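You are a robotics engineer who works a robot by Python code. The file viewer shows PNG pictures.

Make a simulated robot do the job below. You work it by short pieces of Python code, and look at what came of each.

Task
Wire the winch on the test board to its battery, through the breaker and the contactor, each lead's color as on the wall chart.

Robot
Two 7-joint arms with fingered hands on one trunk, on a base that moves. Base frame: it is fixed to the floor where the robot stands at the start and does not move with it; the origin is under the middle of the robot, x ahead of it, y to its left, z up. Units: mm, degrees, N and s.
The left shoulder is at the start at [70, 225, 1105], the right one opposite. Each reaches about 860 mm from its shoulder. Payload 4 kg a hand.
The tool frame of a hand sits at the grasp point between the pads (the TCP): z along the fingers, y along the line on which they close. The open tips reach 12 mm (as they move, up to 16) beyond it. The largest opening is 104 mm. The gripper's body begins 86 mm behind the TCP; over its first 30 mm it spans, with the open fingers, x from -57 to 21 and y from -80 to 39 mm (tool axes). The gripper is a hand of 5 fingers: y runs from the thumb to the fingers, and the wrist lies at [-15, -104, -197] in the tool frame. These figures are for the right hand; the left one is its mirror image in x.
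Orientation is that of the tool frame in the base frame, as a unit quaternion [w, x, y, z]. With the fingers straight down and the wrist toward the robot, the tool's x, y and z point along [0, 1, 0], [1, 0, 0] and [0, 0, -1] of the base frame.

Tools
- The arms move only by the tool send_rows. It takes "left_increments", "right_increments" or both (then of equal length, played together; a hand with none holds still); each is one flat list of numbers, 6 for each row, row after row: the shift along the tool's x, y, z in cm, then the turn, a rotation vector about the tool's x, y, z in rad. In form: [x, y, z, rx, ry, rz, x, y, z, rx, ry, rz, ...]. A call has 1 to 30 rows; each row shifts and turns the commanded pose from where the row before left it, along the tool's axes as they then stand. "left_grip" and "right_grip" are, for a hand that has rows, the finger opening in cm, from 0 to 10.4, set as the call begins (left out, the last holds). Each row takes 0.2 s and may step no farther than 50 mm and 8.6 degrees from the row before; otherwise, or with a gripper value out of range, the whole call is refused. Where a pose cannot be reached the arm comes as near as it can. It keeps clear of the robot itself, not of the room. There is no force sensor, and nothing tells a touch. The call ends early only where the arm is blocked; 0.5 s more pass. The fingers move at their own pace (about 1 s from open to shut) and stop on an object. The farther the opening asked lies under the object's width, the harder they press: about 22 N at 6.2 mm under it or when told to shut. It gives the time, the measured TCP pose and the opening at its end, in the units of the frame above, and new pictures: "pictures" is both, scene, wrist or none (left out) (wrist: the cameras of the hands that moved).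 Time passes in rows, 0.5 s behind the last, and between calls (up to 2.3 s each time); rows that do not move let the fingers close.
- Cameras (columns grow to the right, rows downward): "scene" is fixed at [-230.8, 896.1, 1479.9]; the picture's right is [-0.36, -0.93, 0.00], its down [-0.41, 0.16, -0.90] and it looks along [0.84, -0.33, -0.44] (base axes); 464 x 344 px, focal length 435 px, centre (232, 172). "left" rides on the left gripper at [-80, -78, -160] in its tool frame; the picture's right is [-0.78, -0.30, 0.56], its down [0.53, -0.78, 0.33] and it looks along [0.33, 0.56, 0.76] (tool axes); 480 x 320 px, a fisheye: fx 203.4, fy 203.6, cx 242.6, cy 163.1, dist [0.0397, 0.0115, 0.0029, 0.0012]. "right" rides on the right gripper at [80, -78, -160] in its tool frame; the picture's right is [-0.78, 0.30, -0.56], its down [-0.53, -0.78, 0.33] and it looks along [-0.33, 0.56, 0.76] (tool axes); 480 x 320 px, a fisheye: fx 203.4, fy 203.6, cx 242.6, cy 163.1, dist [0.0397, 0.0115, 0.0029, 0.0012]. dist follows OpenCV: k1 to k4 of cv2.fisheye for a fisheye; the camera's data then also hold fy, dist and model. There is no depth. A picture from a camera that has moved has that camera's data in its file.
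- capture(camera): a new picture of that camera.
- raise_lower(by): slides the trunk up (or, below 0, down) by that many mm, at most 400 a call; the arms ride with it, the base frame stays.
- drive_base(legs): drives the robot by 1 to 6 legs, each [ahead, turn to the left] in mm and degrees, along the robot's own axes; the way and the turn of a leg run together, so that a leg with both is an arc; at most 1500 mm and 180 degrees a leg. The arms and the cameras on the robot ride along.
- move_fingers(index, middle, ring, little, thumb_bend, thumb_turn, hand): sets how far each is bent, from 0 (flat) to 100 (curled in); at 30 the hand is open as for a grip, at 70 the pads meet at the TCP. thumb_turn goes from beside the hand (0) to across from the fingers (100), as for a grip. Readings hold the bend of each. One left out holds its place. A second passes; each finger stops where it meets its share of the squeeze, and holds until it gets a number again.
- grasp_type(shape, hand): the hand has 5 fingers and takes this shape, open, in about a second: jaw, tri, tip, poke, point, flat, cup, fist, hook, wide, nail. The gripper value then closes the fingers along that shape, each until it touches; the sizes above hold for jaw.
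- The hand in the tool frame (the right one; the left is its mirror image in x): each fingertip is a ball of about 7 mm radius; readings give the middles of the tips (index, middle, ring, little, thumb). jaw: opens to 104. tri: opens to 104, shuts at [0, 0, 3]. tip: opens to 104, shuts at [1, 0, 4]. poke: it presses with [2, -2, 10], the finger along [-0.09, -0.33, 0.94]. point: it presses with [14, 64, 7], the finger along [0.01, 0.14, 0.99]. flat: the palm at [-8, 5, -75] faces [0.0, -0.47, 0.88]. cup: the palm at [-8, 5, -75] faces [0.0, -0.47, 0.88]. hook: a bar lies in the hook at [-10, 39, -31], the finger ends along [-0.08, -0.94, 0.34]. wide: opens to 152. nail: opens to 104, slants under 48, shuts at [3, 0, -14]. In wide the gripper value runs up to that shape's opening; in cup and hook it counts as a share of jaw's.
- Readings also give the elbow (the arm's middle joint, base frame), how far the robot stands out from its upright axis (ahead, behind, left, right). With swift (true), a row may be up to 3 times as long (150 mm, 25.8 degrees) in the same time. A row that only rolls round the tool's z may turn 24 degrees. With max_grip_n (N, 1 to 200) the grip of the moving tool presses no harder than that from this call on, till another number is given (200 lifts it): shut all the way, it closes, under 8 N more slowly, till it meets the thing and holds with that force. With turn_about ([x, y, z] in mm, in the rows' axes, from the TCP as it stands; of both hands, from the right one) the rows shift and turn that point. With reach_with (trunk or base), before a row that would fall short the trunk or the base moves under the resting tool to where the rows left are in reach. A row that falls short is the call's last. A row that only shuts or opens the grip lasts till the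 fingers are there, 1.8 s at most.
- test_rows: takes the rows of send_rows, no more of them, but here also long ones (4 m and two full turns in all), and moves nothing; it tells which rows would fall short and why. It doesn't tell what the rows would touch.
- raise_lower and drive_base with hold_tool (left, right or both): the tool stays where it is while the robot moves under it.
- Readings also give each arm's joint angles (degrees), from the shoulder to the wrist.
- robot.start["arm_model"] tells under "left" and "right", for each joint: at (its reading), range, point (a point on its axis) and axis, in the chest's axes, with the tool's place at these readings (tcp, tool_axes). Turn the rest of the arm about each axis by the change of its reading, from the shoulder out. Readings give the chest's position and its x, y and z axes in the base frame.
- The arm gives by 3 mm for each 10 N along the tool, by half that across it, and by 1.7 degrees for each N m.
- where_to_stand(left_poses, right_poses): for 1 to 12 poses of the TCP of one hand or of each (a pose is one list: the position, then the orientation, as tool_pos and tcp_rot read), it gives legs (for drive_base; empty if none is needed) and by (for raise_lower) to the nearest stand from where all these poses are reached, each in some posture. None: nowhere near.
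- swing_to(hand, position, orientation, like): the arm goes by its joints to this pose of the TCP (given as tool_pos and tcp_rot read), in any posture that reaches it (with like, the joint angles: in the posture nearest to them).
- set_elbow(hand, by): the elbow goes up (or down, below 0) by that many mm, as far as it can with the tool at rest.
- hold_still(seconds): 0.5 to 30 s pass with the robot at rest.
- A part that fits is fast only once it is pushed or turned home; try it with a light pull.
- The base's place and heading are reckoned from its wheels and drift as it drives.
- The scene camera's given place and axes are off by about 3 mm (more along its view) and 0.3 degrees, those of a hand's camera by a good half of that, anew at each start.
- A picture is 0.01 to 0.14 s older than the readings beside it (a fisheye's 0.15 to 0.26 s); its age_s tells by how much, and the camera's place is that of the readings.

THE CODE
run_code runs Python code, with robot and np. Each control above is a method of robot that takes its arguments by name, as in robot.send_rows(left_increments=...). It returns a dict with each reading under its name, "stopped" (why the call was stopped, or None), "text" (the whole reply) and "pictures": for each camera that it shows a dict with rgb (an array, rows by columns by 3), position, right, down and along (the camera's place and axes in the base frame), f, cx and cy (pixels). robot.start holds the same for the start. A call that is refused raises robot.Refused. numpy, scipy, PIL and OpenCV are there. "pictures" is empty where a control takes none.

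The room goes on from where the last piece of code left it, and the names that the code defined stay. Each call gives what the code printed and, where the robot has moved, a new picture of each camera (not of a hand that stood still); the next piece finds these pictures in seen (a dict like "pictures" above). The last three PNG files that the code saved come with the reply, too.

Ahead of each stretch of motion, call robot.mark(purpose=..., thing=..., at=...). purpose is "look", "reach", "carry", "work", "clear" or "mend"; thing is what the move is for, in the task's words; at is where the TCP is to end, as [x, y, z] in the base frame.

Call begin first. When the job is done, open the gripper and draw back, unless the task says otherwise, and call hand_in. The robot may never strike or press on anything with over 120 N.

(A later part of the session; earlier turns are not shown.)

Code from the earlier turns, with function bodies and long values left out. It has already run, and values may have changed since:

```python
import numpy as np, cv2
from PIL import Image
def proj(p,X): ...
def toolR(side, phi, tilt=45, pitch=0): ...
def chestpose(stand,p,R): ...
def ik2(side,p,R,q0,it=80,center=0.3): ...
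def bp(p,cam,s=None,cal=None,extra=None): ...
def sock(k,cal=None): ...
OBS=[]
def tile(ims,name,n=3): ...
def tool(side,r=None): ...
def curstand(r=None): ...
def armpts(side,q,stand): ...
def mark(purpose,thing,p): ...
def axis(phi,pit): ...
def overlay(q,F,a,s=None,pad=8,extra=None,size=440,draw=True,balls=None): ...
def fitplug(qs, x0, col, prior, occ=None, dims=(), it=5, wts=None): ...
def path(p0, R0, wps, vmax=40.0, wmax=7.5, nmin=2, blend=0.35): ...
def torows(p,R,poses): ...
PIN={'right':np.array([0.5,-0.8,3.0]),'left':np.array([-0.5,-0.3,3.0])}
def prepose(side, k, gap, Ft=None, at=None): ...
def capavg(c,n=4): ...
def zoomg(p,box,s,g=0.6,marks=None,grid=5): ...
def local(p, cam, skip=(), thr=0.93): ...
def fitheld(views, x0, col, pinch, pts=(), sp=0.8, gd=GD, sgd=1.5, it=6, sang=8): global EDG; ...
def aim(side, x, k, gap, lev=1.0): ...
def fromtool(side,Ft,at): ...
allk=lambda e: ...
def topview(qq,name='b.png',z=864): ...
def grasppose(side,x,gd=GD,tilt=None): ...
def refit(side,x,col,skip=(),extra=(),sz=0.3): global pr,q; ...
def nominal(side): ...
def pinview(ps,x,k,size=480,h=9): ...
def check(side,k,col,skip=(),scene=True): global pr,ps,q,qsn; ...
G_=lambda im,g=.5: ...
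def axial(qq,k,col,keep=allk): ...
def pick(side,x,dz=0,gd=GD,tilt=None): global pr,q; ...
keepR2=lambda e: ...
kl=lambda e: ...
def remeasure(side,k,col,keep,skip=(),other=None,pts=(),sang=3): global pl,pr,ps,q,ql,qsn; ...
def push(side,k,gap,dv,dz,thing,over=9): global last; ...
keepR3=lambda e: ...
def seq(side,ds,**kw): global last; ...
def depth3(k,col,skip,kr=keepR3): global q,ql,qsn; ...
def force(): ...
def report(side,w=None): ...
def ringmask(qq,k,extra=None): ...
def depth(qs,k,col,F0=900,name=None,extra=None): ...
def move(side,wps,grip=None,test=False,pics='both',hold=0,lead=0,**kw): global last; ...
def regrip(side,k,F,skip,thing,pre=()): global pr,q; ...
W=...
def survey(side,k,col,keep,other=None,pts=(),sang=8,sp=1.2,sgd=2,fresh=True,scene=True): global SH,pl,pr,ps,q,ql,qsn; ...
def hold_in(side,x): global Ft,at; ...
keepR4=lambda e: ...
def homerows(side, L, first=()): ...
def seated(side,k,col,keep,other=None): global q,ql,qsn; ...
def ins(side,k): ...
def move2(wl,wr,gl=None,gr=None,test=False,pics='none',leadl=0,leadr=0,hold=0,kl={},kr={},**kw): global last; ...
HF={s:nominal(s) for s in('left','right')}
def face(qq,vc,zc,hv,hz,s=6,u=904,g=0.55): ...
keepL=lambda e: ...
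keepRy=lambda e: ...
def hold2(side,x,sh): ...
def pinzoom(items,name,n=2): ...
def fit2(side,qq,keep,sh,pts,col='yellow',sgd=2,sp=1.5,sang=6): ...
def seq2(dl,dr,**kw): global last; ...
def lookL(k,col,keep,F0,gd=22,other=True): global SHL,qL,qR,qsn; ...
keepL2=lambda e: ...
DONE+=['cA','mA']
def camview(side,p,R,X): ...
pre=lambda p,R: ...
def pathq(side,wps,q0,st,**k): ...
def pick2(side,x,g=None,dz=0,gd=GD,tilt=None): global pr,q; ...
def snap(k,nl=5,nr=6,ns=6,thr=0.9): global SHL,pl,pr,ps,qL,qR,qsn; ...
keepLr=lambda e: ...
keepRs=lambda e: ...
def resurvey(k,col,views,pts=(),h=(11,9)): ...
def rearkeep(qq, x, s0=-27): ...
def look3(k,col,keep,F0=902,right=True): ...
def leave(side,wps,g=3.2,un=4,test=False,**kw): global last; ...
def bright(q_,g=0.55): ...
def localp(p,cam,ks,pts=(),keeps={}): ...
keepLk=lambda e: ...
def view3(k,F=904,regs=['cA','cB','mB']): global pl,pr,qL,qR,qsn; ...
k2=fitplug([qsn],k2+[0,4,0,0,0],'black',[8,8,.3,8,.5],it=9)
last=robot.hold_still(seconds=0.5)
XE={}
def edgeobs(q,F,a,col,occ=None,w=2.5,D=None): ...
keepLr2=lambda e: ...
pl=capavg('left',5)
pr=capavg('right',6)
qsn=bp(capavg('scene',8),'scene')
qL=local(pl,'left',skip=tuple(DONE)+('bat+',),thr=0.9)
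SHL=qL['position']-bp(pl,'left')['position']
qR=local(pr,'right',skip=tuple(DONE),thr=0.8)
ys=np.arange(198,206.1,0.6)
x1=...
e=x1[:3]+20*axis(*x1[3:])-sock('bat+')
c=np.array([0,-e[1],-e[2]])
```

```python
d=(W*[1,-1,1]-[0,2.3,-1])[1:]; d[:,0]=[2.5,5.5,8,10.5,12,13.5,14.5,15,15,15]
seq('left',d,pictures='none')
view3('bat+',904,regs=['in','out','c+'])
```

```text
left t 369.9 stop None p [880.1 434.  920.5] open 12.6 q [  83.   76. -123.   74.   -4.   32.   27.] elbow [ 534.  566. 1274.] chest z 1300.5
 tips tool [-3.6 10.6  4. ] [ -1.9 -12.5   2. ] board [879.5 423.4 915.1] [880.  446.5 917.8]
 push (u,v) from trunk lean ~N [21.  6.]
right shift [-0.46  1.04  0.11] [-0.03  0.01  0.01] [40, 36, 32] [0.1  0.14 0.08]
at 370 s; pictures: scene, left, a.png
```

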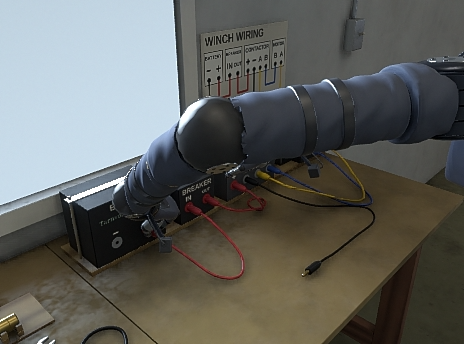

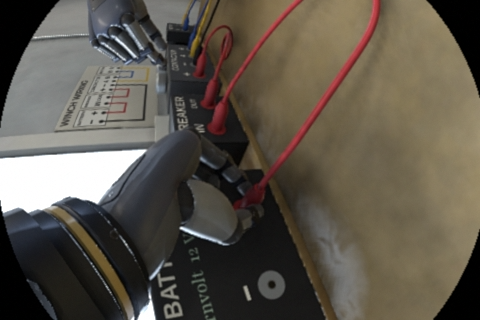

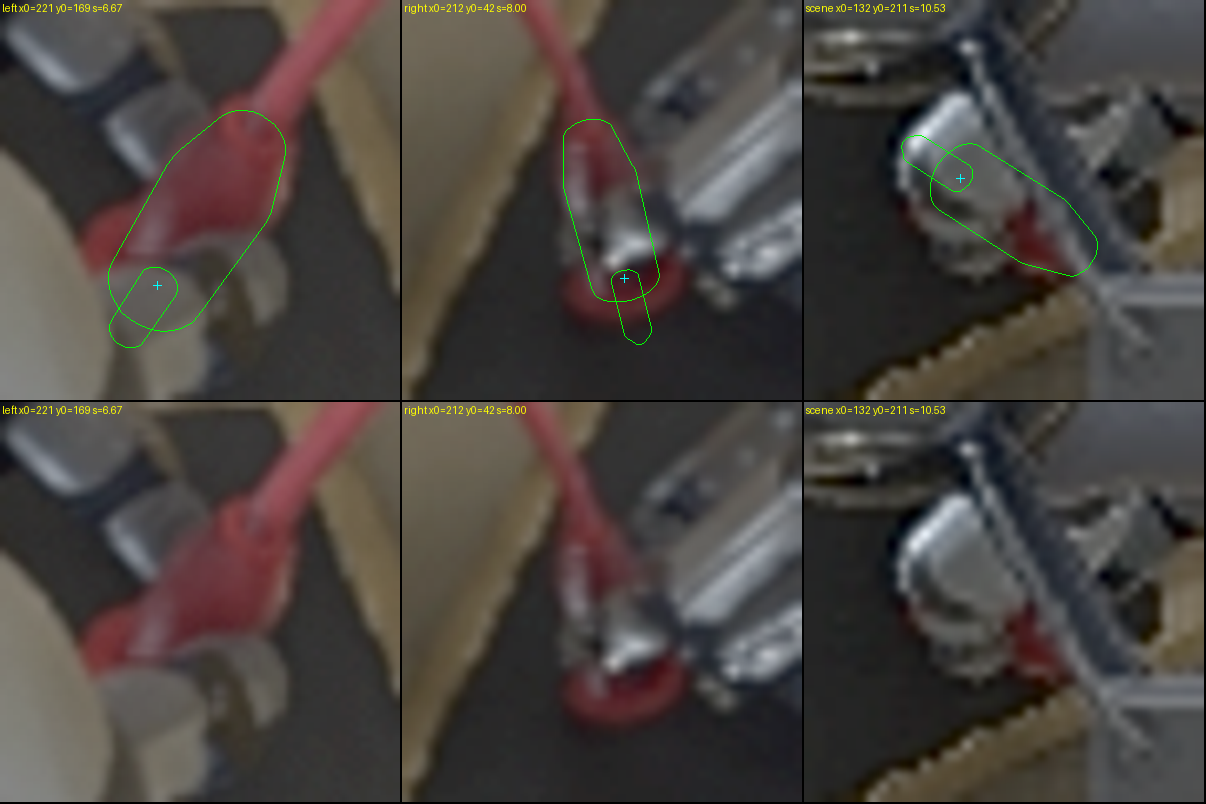

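```python
seq('left',[[1.5,1,-1],[2,.5,-.5],[-4.5,-1,0],[-11,-2.5,0],[-15.5,-3.5,0],[-15.5,-3.5,0]],pictures='none')
view3('bat+',904,regs=['in','out','c+'])
k2=fitplug([qsn],k2,'black',[5,5,.3,5,.5],it=7); topview(qsn)
st=curstand(); pg,Rg=grasppose('left',k2)
wl=[(np.array([760,400,985.]),toolR('left',35,36)),(pg+[22,25,66],toolR('left',80,36)),(pg+[0,0,28],Rg)]
p,R=tool('left'); P=path(p,R,[(p+[-16,0,48],R)]+wl,wmax=8.3); print(len(P))
pc,Rc=prepose('left','bat-',15,*nominal('left'))
back=[(pg,Rg),(pg+[12,22,45],toolR('left',86,38)),(np.array([700,430,945.]),toolR('left',50,40)),(np.array([800,508,938.]),toolR('left',10,39)),(pc,Rc)]
print(robot.test_rows(left_increments=torows(p,R,P+back))['text'])
for z in(1300,1380):
  for nm,q0 in(('hi',[70,38,-123,128,31,-116,109]),('lo',[-15,21,-44,127,-47,-107,37])):
    s2=st[:3]+(z,); qq,e,m=ik2('left',*chestpose(s2,pg+[0,0,28],Rg),np.array(q0,float),center=0.05); print(nm,z,qq.round(),round(e,1),round(m),[a.round() for a in armpts('left',qq,s2)[1:]])
```

```text
left t 371.4 stop None p [877.8 434.8 919.2] open 12.0 q [  83.   78. -123.   77.   -5.   30.   26.] elbow [ 528.  571. 1279.] chest z 1300.1
 tips tool [-1.6 11.2  3.5] [ -0.8 -13.1   1.4] board [878.6 423.7 915.4] [878.  448.  917.7]
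 push (u,v) from trunk lean ~N [-7. -2.]
right shift [-0.36  0.04 -0.  ] [0.   0.03 0.04] [40, 37, 33] [0.1  0.12 0.06]
fit [569.52 255.46 867.21  89.43  -0.08   0.03] n [51] rms [0.13]
14
left hand would fall short: row 10, 11, 12 (row 10: joint 4 at its end (1 is at the shoulder); short by 31.0 mm and 6.0 degrees; another posture of the arm reaches the last pose; with reach_with the robot looks for a place from which the rows are in reach)
left fingertips at the last pose, as now bent (base frame): [[561.0, 806.0, 912.0], [529.0, 805.0, 969.0], [538.0, 811.0, 984.0], [543.0, 816.0, 995.0], [550.0, 827.0, 914.0]]
hi 1300 [  77.   20. -137.  132.   44. -115.  132.] 0.0 0 [array([ 681.,  296., 1212.]), array([ 464.,  127., 1066.]), array([490.,  74., 979.])]
lo 1300 [-22.  10. -34. 132. -56. -99.  23.] 0.0 12 [array([269., 357., 991.]), array([ 464.,  127., 1066.]), array([490.,  74., 979.])]
hi 1380 [  58.   26. -129.  118.   25. -115.  118.] 3.0 0 [array([ 639.,  341., 1208.]), array([ 464.,  127., 1066.]), array([490.,  73., 979.])]
lo 1380 [-20.  15. -37. 118. -51. -94.  39.] 0.0 21 [array([ 290.,  384., 1073.]), array([ 464.,  127., 1066.]), array([490.,  74., 979.])]
at 371 s; pictures: scene, right, a.png, b.png
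```

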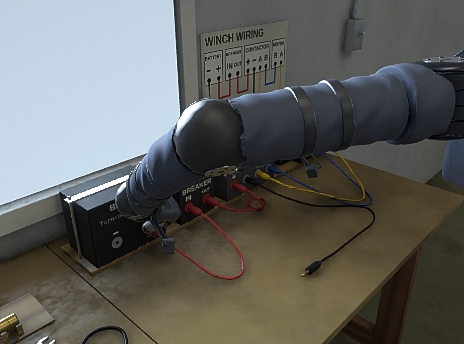

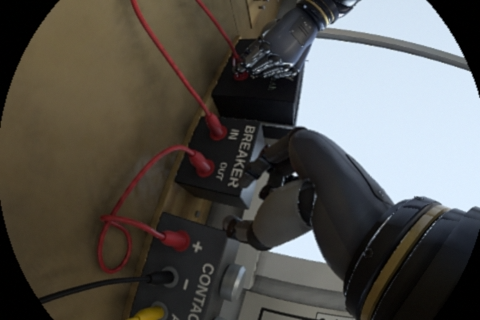

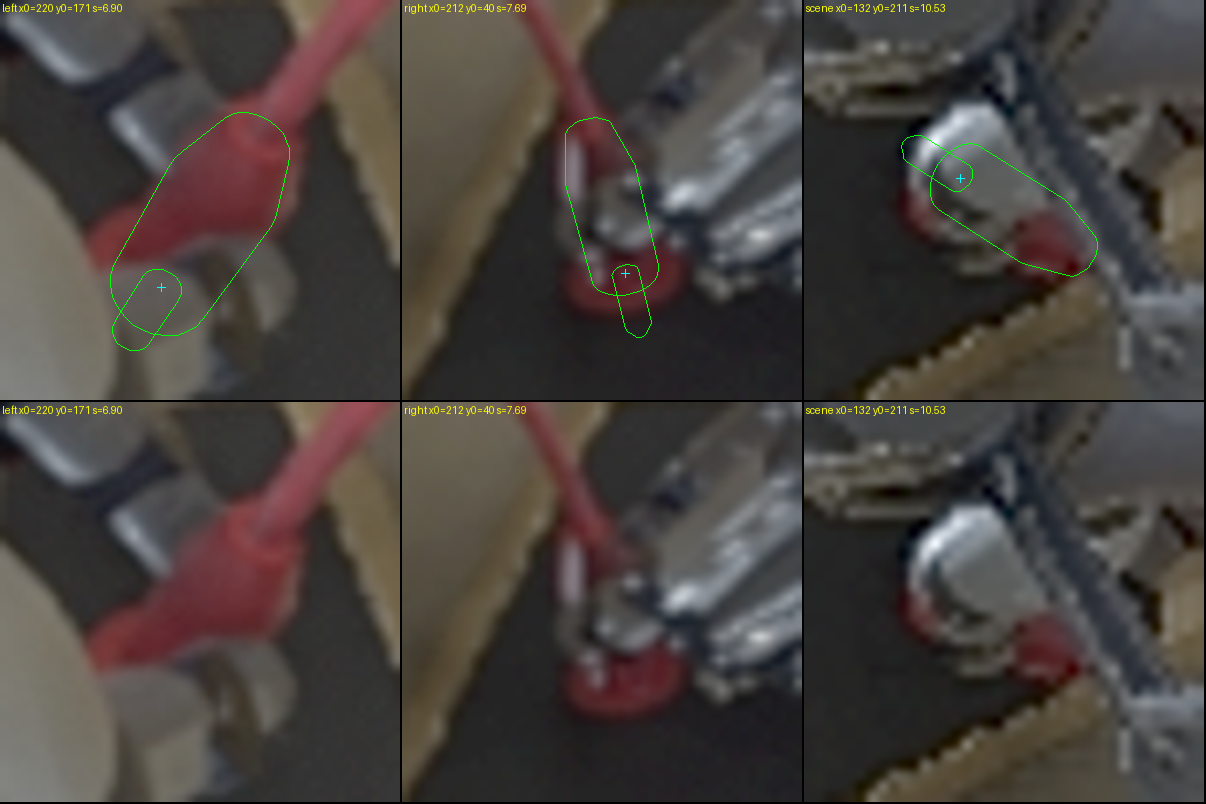

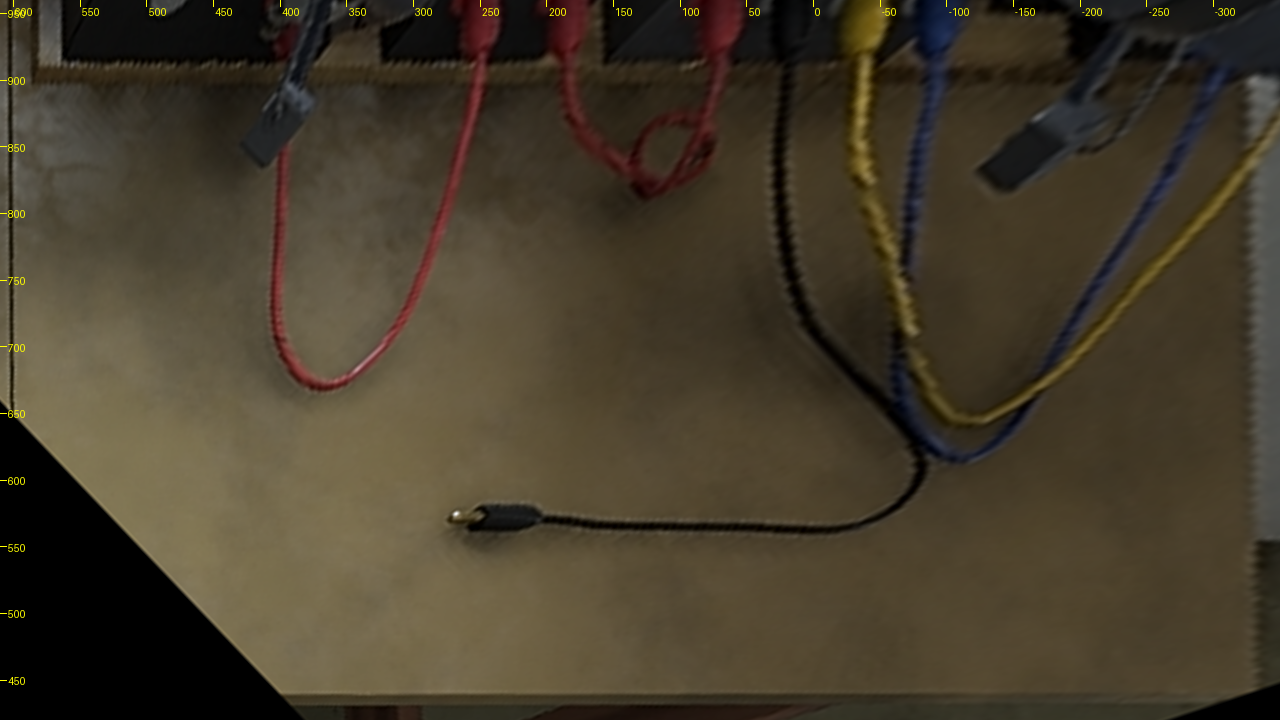

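```python
DONE.append('bat+')
pR,RR=tool('right')
for dz in(70,100,125):
    s2=st[:3]+(st[3]+dz,); print('dz',dz,camview('right',pR+[0,0,dz],RR,sock('bat-')-[10,0,0]))
    p,R=tool('left'); p=p+[-18,0,25+dz]; qq=np.array(last['left_joint angles'])
    wl=[(np.array([760,390,1010.]),toolR('left',45,36)),(pg+[40,30,62],toolR('left',84,36)),(pg+[0,0,28],Rg),(pg,Rg)]
    back=[(pg+[20,18,40],toolR('left',88,38)),(np.array([700,400,935.]),toolR('left',62,39)),(np.array([795,505,935.]),toolR('left',14,39)),(pc,Rc),ins('left','bat-')]
    out=[]
    for pp,RR_ in path(p,R,wl,wmax=8.3)+path(pg,Rg,back,wmax=8.3):
        qq,e,m=ik2('left',*chestpose(s2,pp,RR_),qq,it=16,center=0.05); out.append((round(qq[3]),round(qq[5]),round(e)))
    print(out); print(qq.round())
```

```text
dz 70 (array([ 658.,  158., 1112.]), 471, np.float64(219.0), np.float64(50.0), 29)
[(88, 24, 0), (95, 15, 0), (104, 5, 0), (112, 14, 69), (120, 29, 148), (127, 44, 177), (132, 56, 172), (138, 63, 183), (144, 68, 205), (144, 75, 223), (144, 80, 246), (144, 84, 275), (144, 85, 307), (144, 83, 330), (144, 81, 341), (144, 82, 326), (144, 84, 297), (144, 78, 270), (144, 72, 252), (143, 65, 238), (136, 57, 209), (129, 49, 187), (122, 42, 170), (115, 38, 125), (108, 39, 77), (99, 46, 35), (90, 54, 7), (79, 65, 3), (65, 72, 105), (60, 74, 162), (58, 74, 187)]
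[ 170.  137. -147.   58.  -98.   74.   51.]
dz 100 (array([ 658.,  158., 1142.]), 485, np.float64(207.0), np.float64(51.0), 33)
[(88, 24, 0), (95, 14, 0), (102, 3, 0), (109, -11, 0), (115, -24, 0), (120, -37, 0), (124, -53, 0), (127, -68, 0), (128, -83, 0), (127, -95, 0), (125, -105, 0), (121, -113, 0), (116, -115, 12), (111, -115, 5), (108, -114, 0), (111, -115, 0), (116, -115, 2), (119, -109, 0), (121, -100, 0), (121, -90, 0), (120, -78, 0), (117, -64, 0), (113, -51, 0), (108, -39, 0), (102, -28, 0), (94, -21, 0), (85, -22, 0), (73, -30, 0), (56, -45, 22), (47, -52, 32), (42, -54, 44)]
[  69.   58. -147.   42. -133.  -54.  172.]
dz 125 (array([ 658.,  158., 1167.]), 497, np.float64(198.0), np.float64(51.0), 36)
[(88, 24, 0), (94, 14, 0), (101, 1, 0), (107, -11, 0), (112, -24, 0), (117, -38, 0), (120, -53, 0), (123, -68, 0), (123, -82, 0), (122, -93, 0), (120, -103, 0), (116, -110, 0), (111, -114, 0), (106, -112, 0), (103, -111, 0), (106, -111, 0), (111, -112, 0), (114, -106, 0), (116, -98, 0), (116, -89, 0), (115, -78, 0), (112, -64, 0), (109, -52, 0), (104, -41, 0), (98, -30, 0), (90, -24, 0), (81, -25, 0), (68, -33, 0), (50, -48, 15), (39, -55, 29), (33, -57, 44)]
[  61.   53. -147.   33. -127.  -57.  172.]
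at 371 s; pictures: none, as the robot has not moved
```

```python
p,R=tool('left'); mark('clear','red lead plug in battery +',p+[-20,0,148])
P=[(p+np.array(d,float),R) for d in([4,0,0],[4,0,0],[3,0,1],[0,0,6],[-8,0,16],[-16,0,28])]
last=robot.send_rows(left_increments=torows(p,R,P),left_grip=3.0,pictures='none'); report('left')
if last['left_opening']>22:
    last=robot.raise_lower(by=120); report('left'); report('right')
    qsn=bp(capavg('scene',5),'scene'); k2=fitplug([qsn],k2,'black',[5,5,.3,5,.5],it=7); pg,Rg=grasppose('left',k2)
    wl=[(np.array([755,385,1020.]),toolR('left',42,36)),(pg+[32,24,66],toolR('left',83,37)),(pg+[0,0,28],Rg)]
    p,R=tool('left'); P=path(p,R,wl,wmax=8.3); print(len(P))
    back=[(pg,Rg),(pg+[20,18,40],toolR('left',88,38)),(np.array([700,400,935.]),toolR('left',62,39)),(np.array([795,505,935.]),toolR('left',14,39)),(pc,Rc),ins('left','bat-')]
    print(robot.test_rows(left_increments=torows(p,R,P+back))['text'])
```

```text
left t 373.1 stop None p [856.  434.6 943.8] open 28.9 q [  90.   84. -125.   84.  -17.   29.   36.] elbow [ 500.  583. 1292.] chest z 1300.4
 tips tool [-1.2 22.4  4.5] [ -0.7 -22.5   3.3] board [857.7 412.2 939.3] [857.5 457.1 940.9]
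 push (u,v) from trunk lean ~N [ 2. -1.]
left t 375.1 stop None p [ 857.9  434.2 1065.7] open 28.5 q [  90.   84. -126.   84.  -16.   29.   36.] elbow [ 499.  583. 1408.] chest z 1420.3
 tips tool [-0.5 22.2  3.9] [ -0.7 -22.5   3.3] board [ 859.8  412.  1062.1] [ 859.4  456.7 1062.8]
 push (u,v) from trunk lean ~N [-3. -2.]
right t 375.1 stop None p [ 842.9  198.1 1112.8] open 31.8 q [ 68. -11. -93.  69.  25. -40.  -5.] elbow [ 548. -147. 1302.] chest z 1420.3
 tips tool [ 0.7 22.9  3.8] [  0.  -24.1   2.9] board [ 850.   220.  1109.7] [ 840.   174.  1110.9]
 push (u,v) from trunk lean ~N [-3. -2.]
fit [569.48 255.28 867.21  89.43  -0.1    0.01] n [51] rms [0.13]
14
left hand would fall short: row 8, 9, 10, 11, 12, 13, 14, 15, 16, 17 (row 8: the arm would meet the robot's body; short by 33.0 mm and 7.0 degrees; another posture of the arm reaches the last pose; with reach_with the robot looks for a place from which the rows are in reach)
left fingertips at the last pose, as now bent (base frame): [[603.0, 812.0, 914.0], [570.0, 825.0, 961.0], [577.0, 832.0, 976.0], [580.0, 836.0, 989.0], [582.0, 852.0, 915.0]]
at 375 s; pictures: scene, right, left
```

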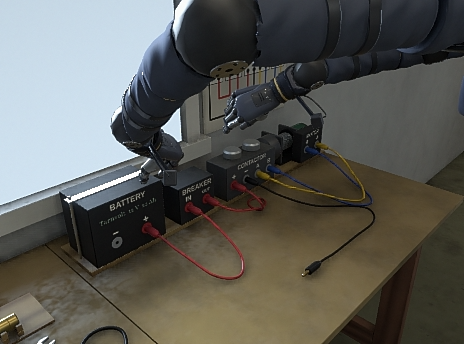

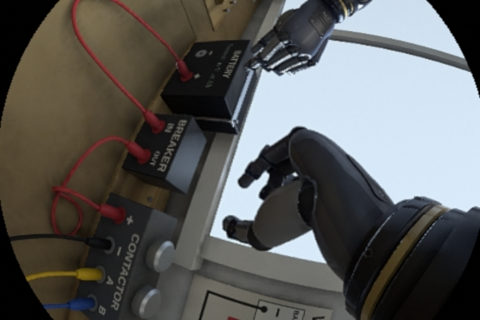

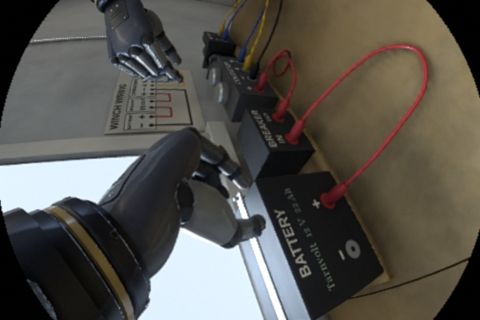

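```python
st=curstand(); p,R=tool('left'); q0=np.array(last['left_joint angles'])
hov=pg+[0,0,28]
for nm,wl in {'turn first':[(np.array([790,400,1010.]),toolR('left',55,36)),(np.array([690,310,965.]),toolR('left',88,37)),(hov,Rg)],
 'down first':[(np.array([770,400,970.]),toolR('left',25,36)),(np.array([660,310,935.]),toolR('left',65,37)),(hov,Rg)],
 'right first':[(np.array([790,340,985.]),toolR('left',30,36)),(np.array([690,250,950.]),toolR('left',70,37)),(hov,Rg)]}.items():
    P=path(p,R,wl,wmax=8.3); print(nm,len(P),robot.test_rows(left_increments=torows(p,R,P+back))['text'].split('\n')[0][:200])
for seed in([-20,15,-37,112,-51,-92,42],[20,45,-85,112,-10,-108,80]):
    qh,e,m=ik2('left',*chestpose(st,pg+[0,0,34],Rg),np.array(seed,float),center=0.05); print(qh.round(),e,m)
    for t in np.linspace(0,1,9):
        qq=q0+(qh-q0)*t; print([a.round() for a in armpts('left',qq,st)])
```

```text
turn first 17 left hand would fall short: row 23 (row 23: joint 3, 7 at its end (1 is at the shoulder); short by 33.0 mm and 0.0 degrees; another posture of the arm reaches the last pose; with reach_with the robot 
down first 13 every row is in reach
right first 14 left hand would fall short: row 20 (row 20: joint 3, 7 at its end (1 is at the shoulder); short by 31.0 mm and 0.0 degrees; another posture of the arm reaches the last pose; with reach_with the robot 
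[-22.  12. -34. 111. -53. -88.  42.] 3.728212687316623e-13 27.229941163002252
[array([ 859.,  434., 1065.]), array([ 501.,  585., 1409.]), array([ 752.,  538., 1232.]), array([ 699.,  512., 1145.])]
[array([ 880.,  359., 1031.]), array([ 543.,  560., 1388.]), array([ 765.,  453., 1198.]), array([ 717.,  437., 1106.])]
[array([875., 268., 996.]), array([ 570.,  531., 1346.]), array([ 750.,  366., 1153.]), array([ 709.,  349., 1057.])]
[array([848., 181., 970.]), array([ 576.,  501., 1289.]), array([ 709.,  284., 1111.]), array([ 675.,  258., 1015.])]
[array([809., 115., 957.]), array([ 556.,  472., 1228.]), array([ 653.,  216., 1082.]), array([626., 173., 989.])]
[array([768.,  87., 951.]), array([ 511.,  445., 1172.]), array([ 594.,  164., 1069.]), array([577., 105., 983.])]
[array([724., 101., 942.]), array([ 444.,  420., 1130.]), array([ 542.,  131., 1068.]), array([539.,  62., 989.])]
[array([664., 154., 923.]), array([ 364.,  396., 1109.]), array([ 500.,  119., 1071.]), array([514.,  51., 992.])]
[array([570., 233., 906.]), array([ 277.,  371., 1113.]), array([ 464.,  127., 1072.]), array([490.,  73., 985.])]
[  11.   34.  -76.  111.  -22. -112.   73.] 1.805504901034213e-13 2.9534787594855203
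[array([ 859.,  434., 1065.]), array([ 501.,  585., 1409.]), array([ 752.,  538., 1232.]), array([ 699.,  512., 1145.])]
[array([ 878.,  398., 1032.]), array([ 531.,  568., 1396.]), array([ 756.,  477., 1201.]), array([ 708.,  451., 1111.])]
[array([880., 355., 997.]), array([ 555.,  549., 1372.]), array([ 743.,  415., 1164.]), array([ 702.,  384., 1072.])]
[array([865., 312., 965.]), array([ 570.,  529., 1338.]), array([ 716.,  354., 1126.]), array([ 682.,  316., 1034.])]
[array([833., 274., 937.]), array([ 574.,  508., 1298.]), array([ 674.,  296., 1094.]), array([ 650.,  249., 1003.])]
[array([785., 245., 916.]), array([ 565.,  487., 1255.]), array([ 623.,  244., 1071.]), array([610., 188., 982.])]
[array([724., 229., 903.]), array([ 543.,  467., 1212.]), array([ 568.,  198., 1060.]), array([568., 137., 974.])]
[array([652., 226., 898.]), array([ 508.,  448., 1173.]), array([ 513.,  159., 1061.]), array([527.,  98., 976.])]
[array([570., 233., 906.]), array([ 463.,  430., 1141.]), array([ 464.,  127., 1072.]), array([490.,  73., 985.])]
at 375 s; pictures: scene
```

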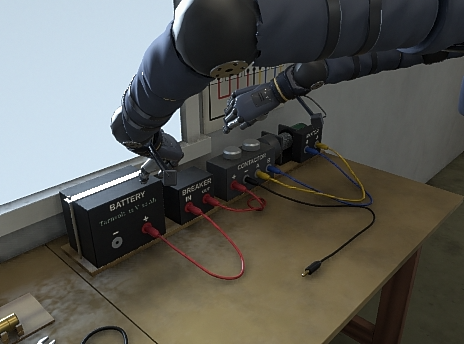

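```python
wl=[(np.array([770,400,970.]),toolR('left',25,36)),(np.array([660,310,935.]),toolR('left',65,37)),(hov,Rg)]
mark('reach','black lead plug',pg)
move('left',wl,wmax=8.3,hold=3,pics='none')
qsn=bp(capavg('scene',4),'scene')
k2=refit('left',k2,'black'); pg,Rg=grasppose('left',k2,tilt=39)
back=[(pg+[20,18,40],toolR('left',88,39)),(np.array([700,400,935.]),toolR('left',62,40)),(np.array([795,505,935.]),toolR('left',14,40)),(pc,Rc)]
p,R=tool('left'); P=[(pg,Rg)]+path(pg,Rg,back,wmax=8.3,vmax=36)+[ins('left','bat-'),(ins('left','bat-')[0]+[12,5,-3],Rc)]
print(len(P),robot.test_rows(left_increments=torows(p,R,P))['text'].split('\n')[0])
```

```text
left t 380.3 stop None p [567.  234.8 897.3] open 28.5 q [-19.  17. -39. 110. -49. -91.  47.] elbow [ 299.  388. 1115.] chest z 1420.7
 err [-2.89  1.94 -2.4 ] [-0.2  -0.09 -0.24]
 tips tool [-0.5 22.2  3.9] [ -0.7 -22.5   3.3] board [589.2 236.4 893.9] [544.5 236.5 894.2]
 push (u,v) from trunk lean ~N [ 1. -1.]
fit [569.75 257.29 867.21  87.75  -1.5    0.06] n [103] rms [0.17]
19 every row is in reach
at 380 s; pictures: scene, left, a.png
```

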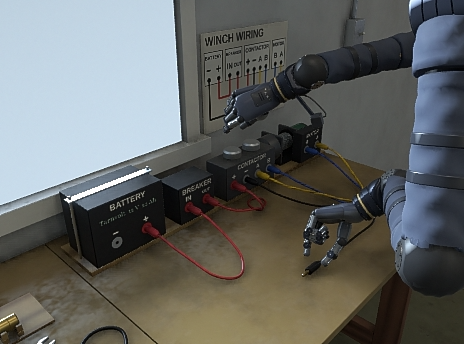

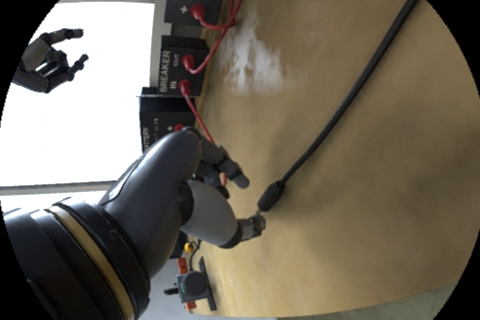

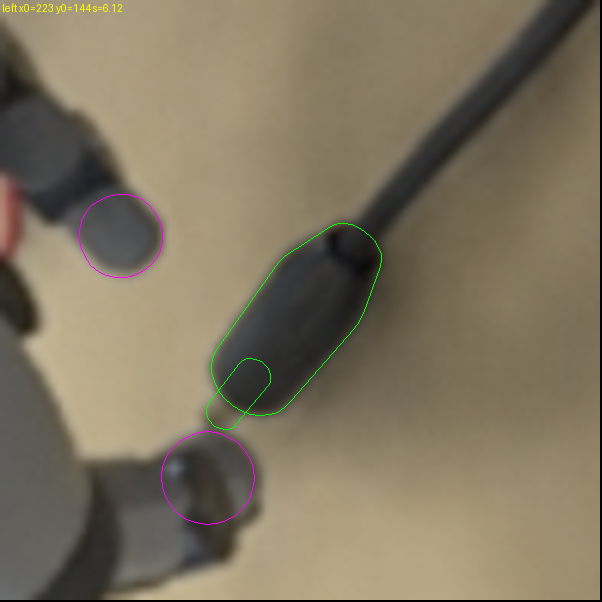

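```python
k2[3]=88.5; pick2('left',k2,dz=0,tilt=40)
```

```text
left t 381.6 stop None p [570.  233.3 873.6] open 28.5 q [-17.  15. -40. 102. -52. -90.  48.] elbow [ 305.  375. 1109.] chest z 1420.9
 err [ 0.25 -1.44  1.98] [ 0.   -0.15  0.2 ]
 tips tool [-0.5 22.2  3.9] [ -0.7 -22.5   3.3] board [592.3 234.9 870.3] [547.6 235.4 870.6]
 push (u,v) from trunk lean ~N [0. 0.]
left t 383.7 stop None p [570.1 233.5 873.7] open 8.2 q [-17.  15. -40. 102. -52. -90.  48.] elbow [ 305.  379. 1112.] chest z 1420.9
 tips tool [-0.7 11.5  4.2] [  0.1 -12.8   3.7] board [581.7 235.4 870.1] [557.4 236.2 870.9]
 push (u,v) from trunk lean ~N [0. 0.]
at 384 s; pictures: scene, left, a.png
```

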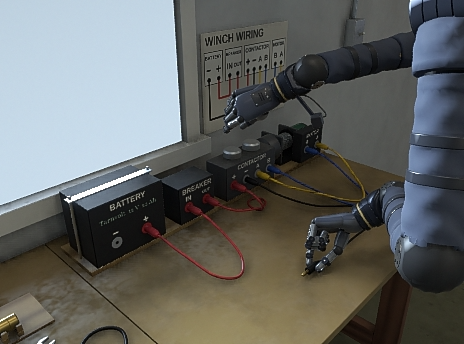

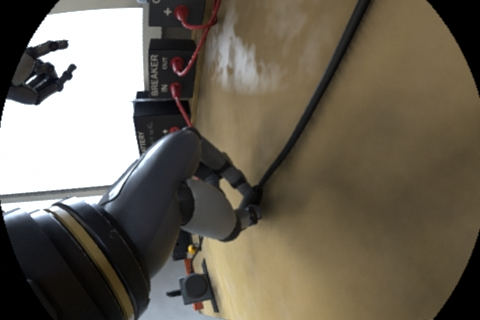

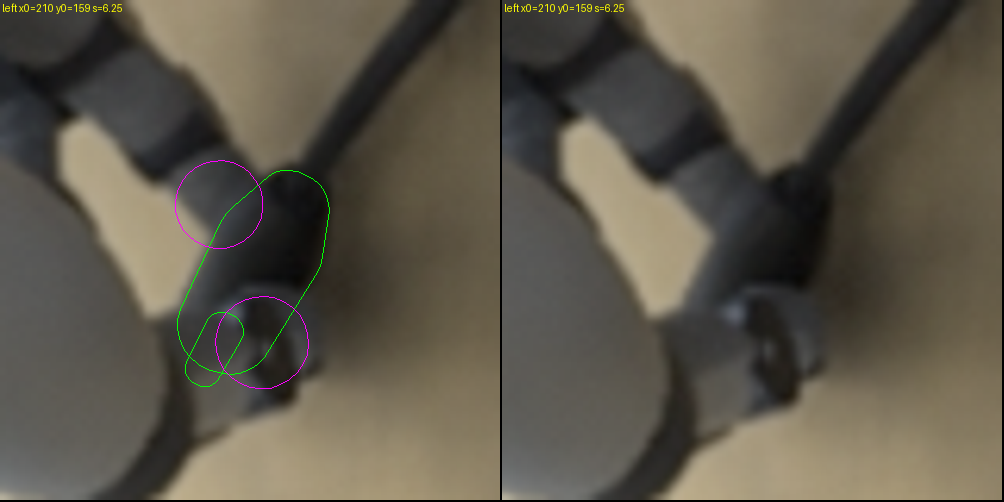

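```python
Rn=toolR('left',0,40); an=Rn.T@axis(1,0.5); HF['left']=(PIN['left']+Rn.T@np.array([0,0,-2.5])+23*an,an)
R0=toolR('left',0,40); pc=sock('bat-')-[35,0,0]-R0@HF['left'][0]; print(pc)
p,R=tool('left')
wl=[(p+[4,28,38],toolR('left',87,40)),(np.array([610,430,925.]),toolR('left',68,41)),(np.array([705,505,935.]),toolR('left',32,41)),(np.array([805,514,928.]),toolR('left',6,40)),(pc,R0)]
if move('left',wl,test=True,wmax=8.3,vmax=36):
    mark('carry','black lead plug to battery -',pc); move('left',wl,wmax=8.3,vmax=36,hold=3,pics='none')
```

```text
[844.45903804 512.84107371 918.15078525]
17 rows; every row is in reach
left t 388.5 stop None p [846.4 512.  917. ] open 8.2 q [  6.  51.  -6.  46. -61.  58.  28.] elbow [ 472.  523. 1216.] chest z 1420.5
 err [ 1.92 -0.8  -1.15] [ 0.22 -0.14 -0.3 ]
 tips tool [-0.7 11.5  4.2] [  0.1 -12.8   3.7] board [848.5 500.5 913.3] [848.9 524.8 914.3]
 push (u,v) from trunk lean ~N [-1. -1.]
at 389 s; pictures: scene, left
```

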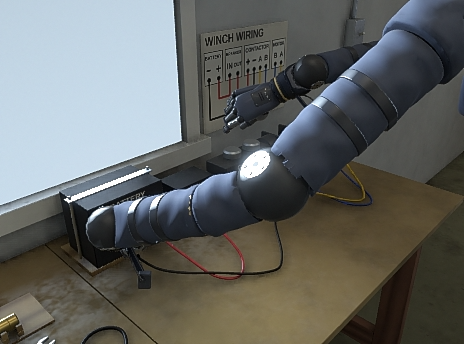

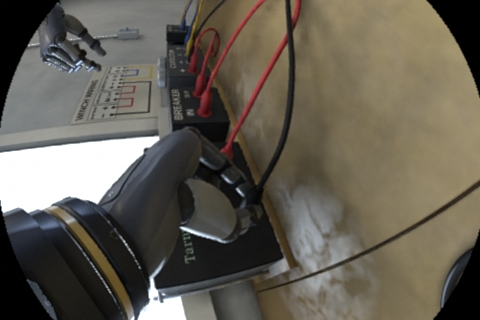

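```python
pl=capavg('left',5); pr=capavg('right',8); qsn=bp(capavg('scene',6),'scene')
qL=bp(pl,'left'); qR=local(pr,'right',skip=tuple(DONE),thr=0.85)
xl=fromtool('left',*HF['left'])
tile([overlay(bright(k_,.7),xl[:3],axis(*xl[3:]),size=430,pad=10,draw=d,extra=[sock('bat+'),sock('bat-')]) for d in(True,False) for k_ in(qL,qR,qsn)],'a.png',3)
pinzoom([(qR,xl,'bat-',12),(qsn,xl,'bat-',11)],'b.png')
tile([pl['rgb'],pr['rgb']],'c.png',2)
```

```text
right ['bat-'] shift [0.21 0.08 0.33] [ 0.02 -0.04 -0.02] rms 0.01
at 389 s; pictures: a.png, b.png, c.png
```

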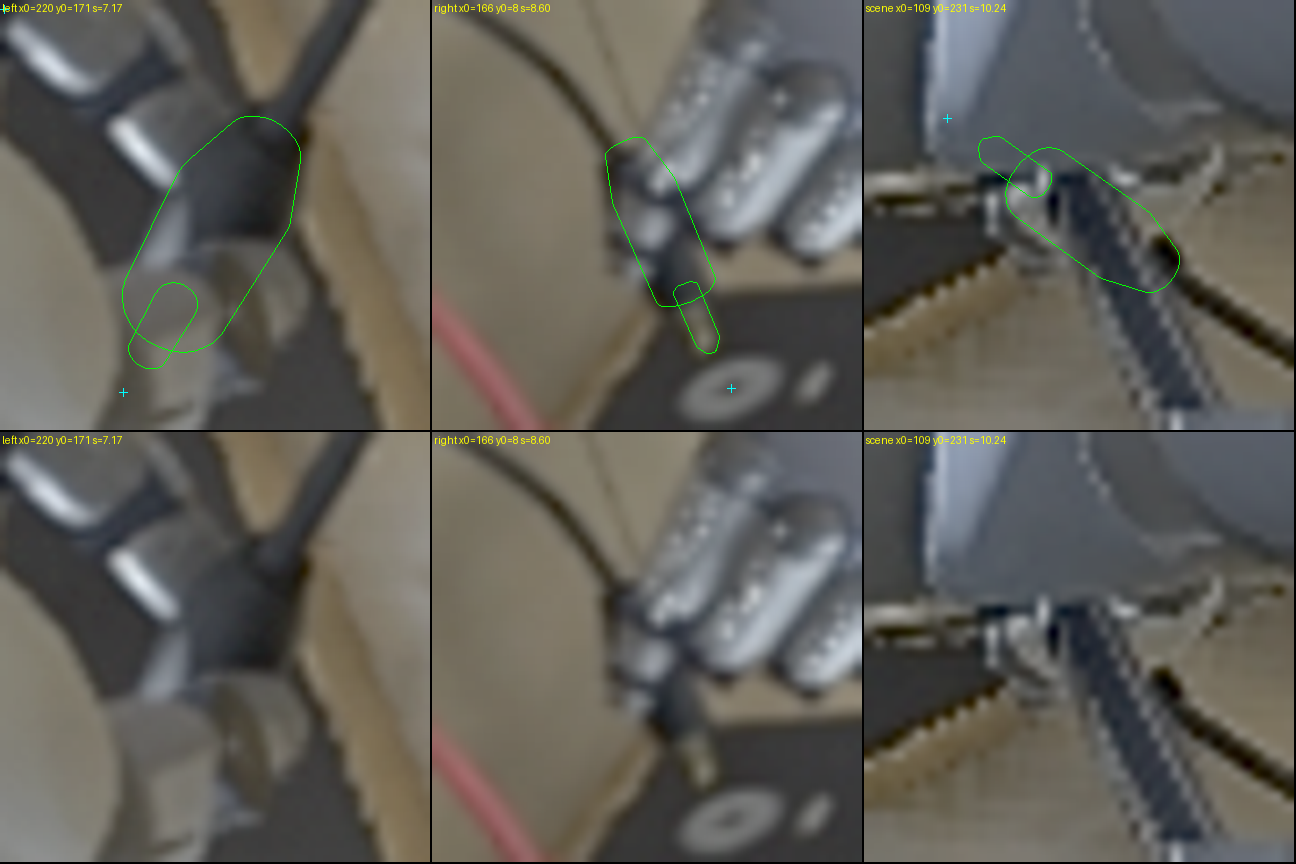

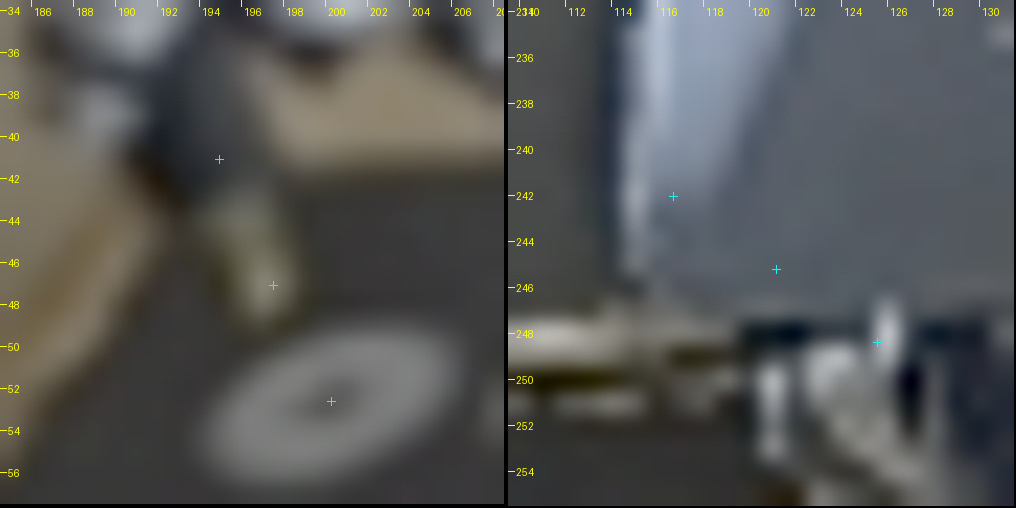

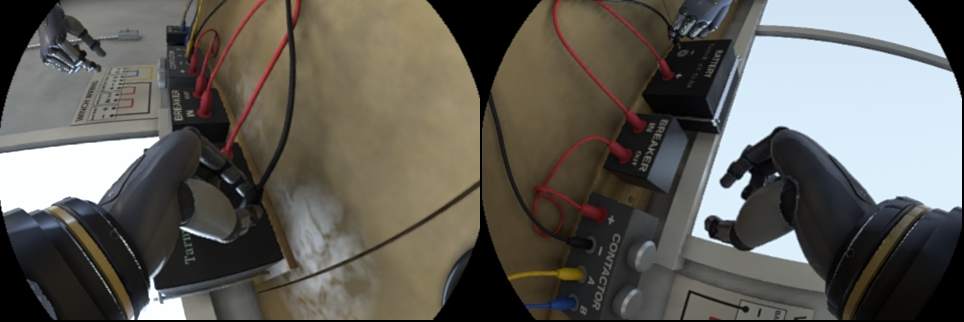

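```python
qL=localp(pl,'left',['in','out','c+']); SHL=qL['position']-bp(pl,'left')['position']
qo=local(seen['left'],'left',skip=tuple(DONE),thr=2) if False else None
refs=[o for o in OBS if 'bat-' in o[3] and 'bat+' in o[3]]; print([(o[0],o[1]) for o in refs])
ims=[face(qL,520,915,70,55,s=4,g=0.5),face(bp(pl,'left'),520,915,70,55,s=4,g=0.5),face(qR,520,915,70,55,s=4,g=0.5)]+[face(bp(o[2],o[0],o[1]),520,915,70,55,s=4,g=0.5) for o in refs[:3]]
tile(ims,'a.png',3)
Image.fromarray(zoomg(qL,(230,178,270,214),18,g=0.5,grid=2)).save('b.png')
```

```text
left shift [0.96 0.09 0.21] [ 0.08 -0.04 -0.04] [33, 31, 39] [0.1  0.1  0.12]
[('scene', 0), ('left', 1), ('right', 1), ('scene', 0)]
at 389 s; pictures: a.png, b.png
```

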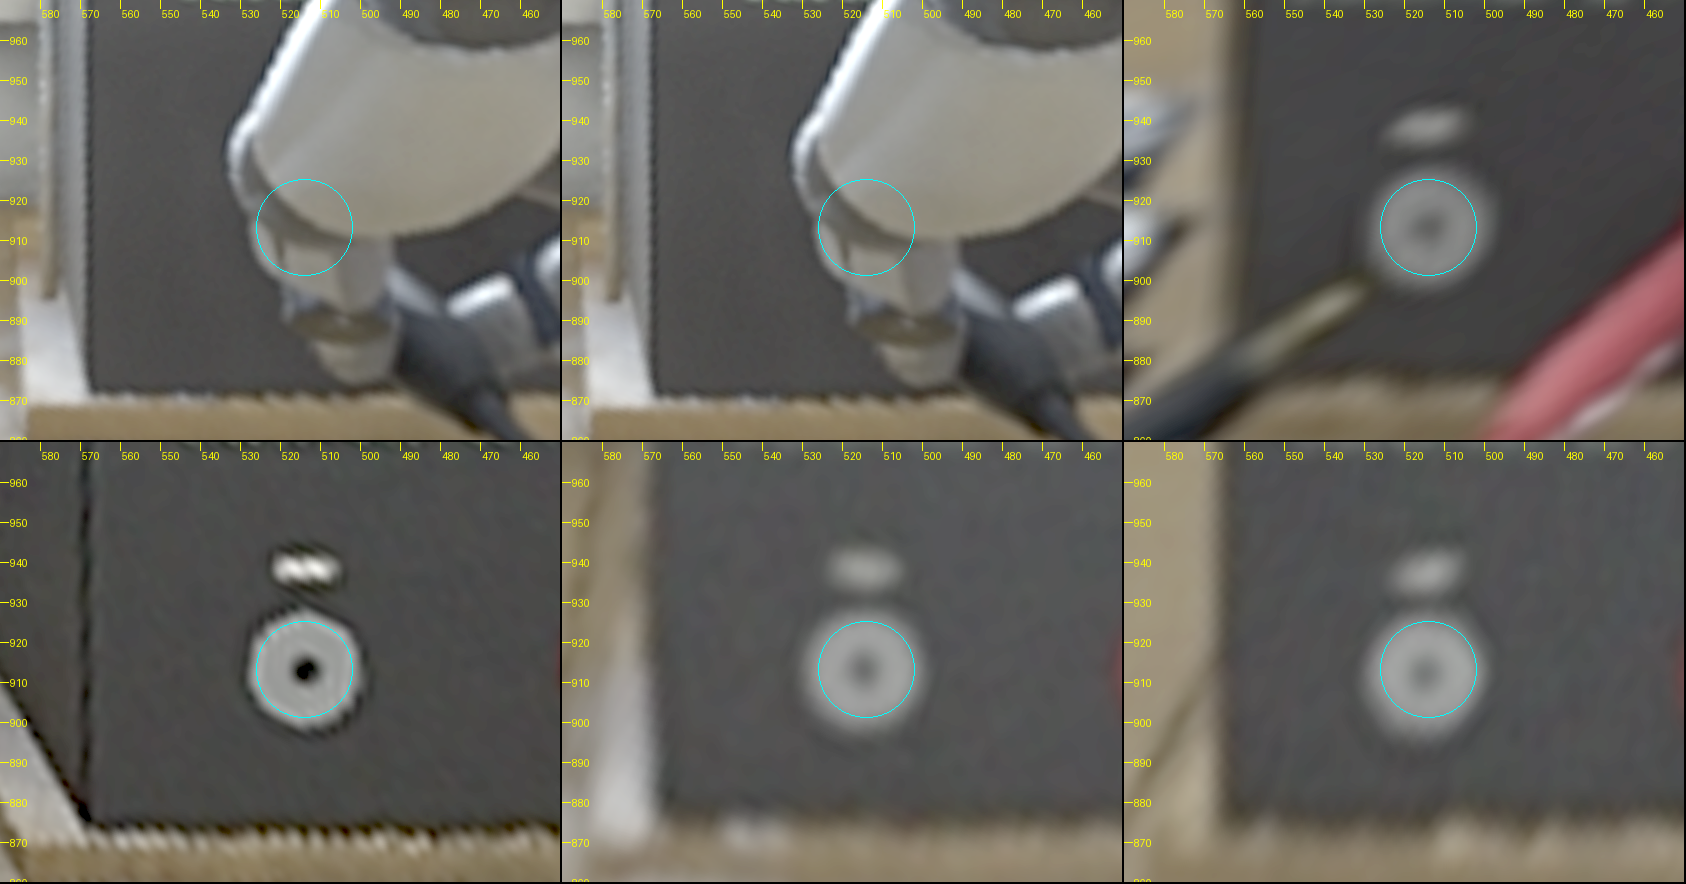

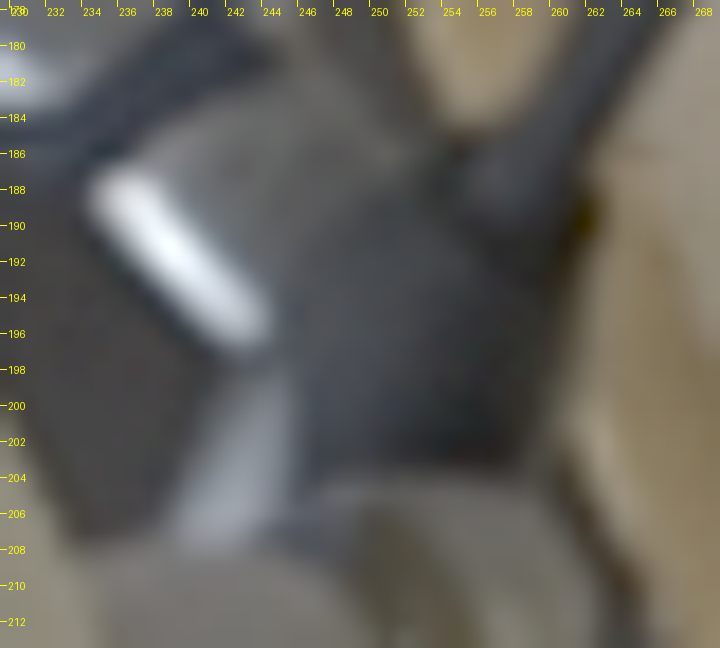

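```python
qL['position']=qL['position']+[0,.5,.6]; SHL=qL['position']-bp(pl,'left')['position']
def lin(a,b,n): return np.linspace(a,b,n)
man=np.vstack([lin((242.2,199),(239.2,205.3),10),lin((246,191.5),(253.5,185.8),5),lin((262.6,189),(262.0,194),6),lin((261.8,195),(260.2,201.5),8)])
def fitman(x0,man,pts,sp=3):
    global edgeobs
    keep_=edgeobs; edgeobs=lambda *a,**k:man
    try: return fitheld([(qL,allk,1)],x0,'black',x0[:3]-23*axis(*x0[3:]),sp=sp,gd=23,sgd=3,sang=6,it=2,pts=pts)
    finally: edgeobs=keep_
x1=fitman(xl,man,[(qR,16.7,(197.1,47.2),0.35),(qR,0,(194.6,41.0),0.5),(qR,-42.5,(187.3,25.3),0.9)])
e=x1[:3]+20*axis(*x1[3:])-sock('bat-'); print(e)
tile([overlay(bright(k_,.7),x1[:3],axis(*x1[3:]),size=500,pad=8,extra=[sock('bat-')]) for k_ in(qL,qR,qsn)],'a.png',3)
if np.abs(e[1:]).max()<5:
    hold2('left',x1,SHL); tl=aim('left',x1,'bat-',3.5,0.7); print(tl[0]-tool('left')[0])
    move('left',[tl],vmax=7,wmax=3,nmin=3,hold=2,pics='none')
```

```text
F [870.7 512.2 911.8] yaw,pitch [-0.1  0.6] tip [890.7 512.1 912. ] +- [0.7 0.7 0.6] gd 22.7 off [ 0.  -0.5 -0.4] bias [-0.13] n [29] res [0.34, 0.19, 0.28, 0.58]
[-13.34292223  -1.70182084  -1.21118182]
[9.88395752 1.66219482 1.5625352 ]
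left t 390.2 stop None p [857.3 513.2 918.8] open 8.2 q [ 10.  51.  -8.  42. -62.  59.  28.] elbow [ 485.  514. 1217.] chest z 1420.5
 err [ 0.99 -0.48  0.24] [-0.08  0.35 -0.04]
 tips tool [-0.7 11.5  4.2] [ -1.  -12.    3.3] board [859.3 501.7 915.1] [858.6 525.2 915.6]
 push (u,v) from trunk lean ~N [-0. -1.]
at 390 s; pictures: scene, left, a.png
```

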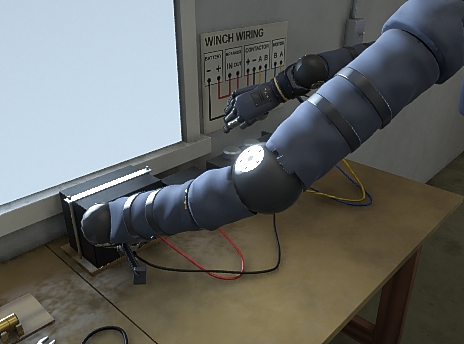

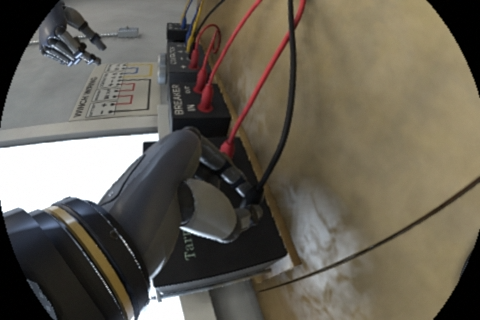

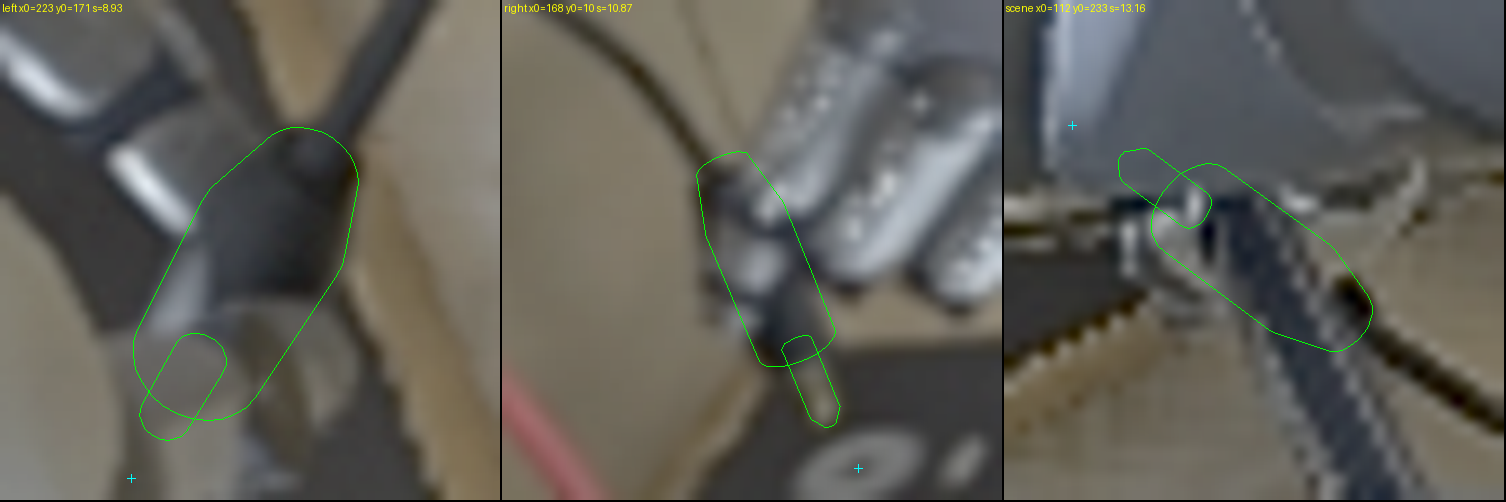

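```python
pl=capavg('left',5); pr=capavg('right',8); qsn=bp(capavg('scene',6),'scene')
qL=localp(pl,'left',['in','out','c+']); SHL=qL['position']-bp(pl,'left')['position']; qR=local(pr,'right',skip=tuple(DONE),thr=0.8)
x1=fromtool('left',*HF['left']); x1[:3]+=SHL; print(x1,x1[:3]+20*axis(*x1[3:])-sock('bat-'))
tile([overlay(bright(k_,.7),x1[:3],axis(*x1[3:]),size=480,pad=8,extra=[sock('bat-')]) for k_ in(qL,qR)]+[face(qL,520,915,70,55,s=4,g=0.5)],'a.png',3)
c1=proj(qR,sock('bat-'))
tile([zoomg(qR,(c1[0]-14,c1[1]-16,c1[0]+10,c1[1]+8),26,g=0.5,grid=2,marks=[c1]),zoomg(qL,(230,178,270,214),18,g=0.5,grid=2)],'b.png',2)
```

```text
left shift [ 1.01  0.18 -0.53] [ 0.1  -0.11 -0.06] [33, 35, 39] [0.11 0.02 0.08]
right ['bat-'] shift [0.37 0.08 0.48] [ 0.03 -0.06 -0.03] rms 0.01
[881.4974773  512.92516404 911.92822108  -0.06134757  -0.15042021] [-2.50260309 -0.938714   -1.35625385]
at 391 s; pictures: a.png, b.png
```

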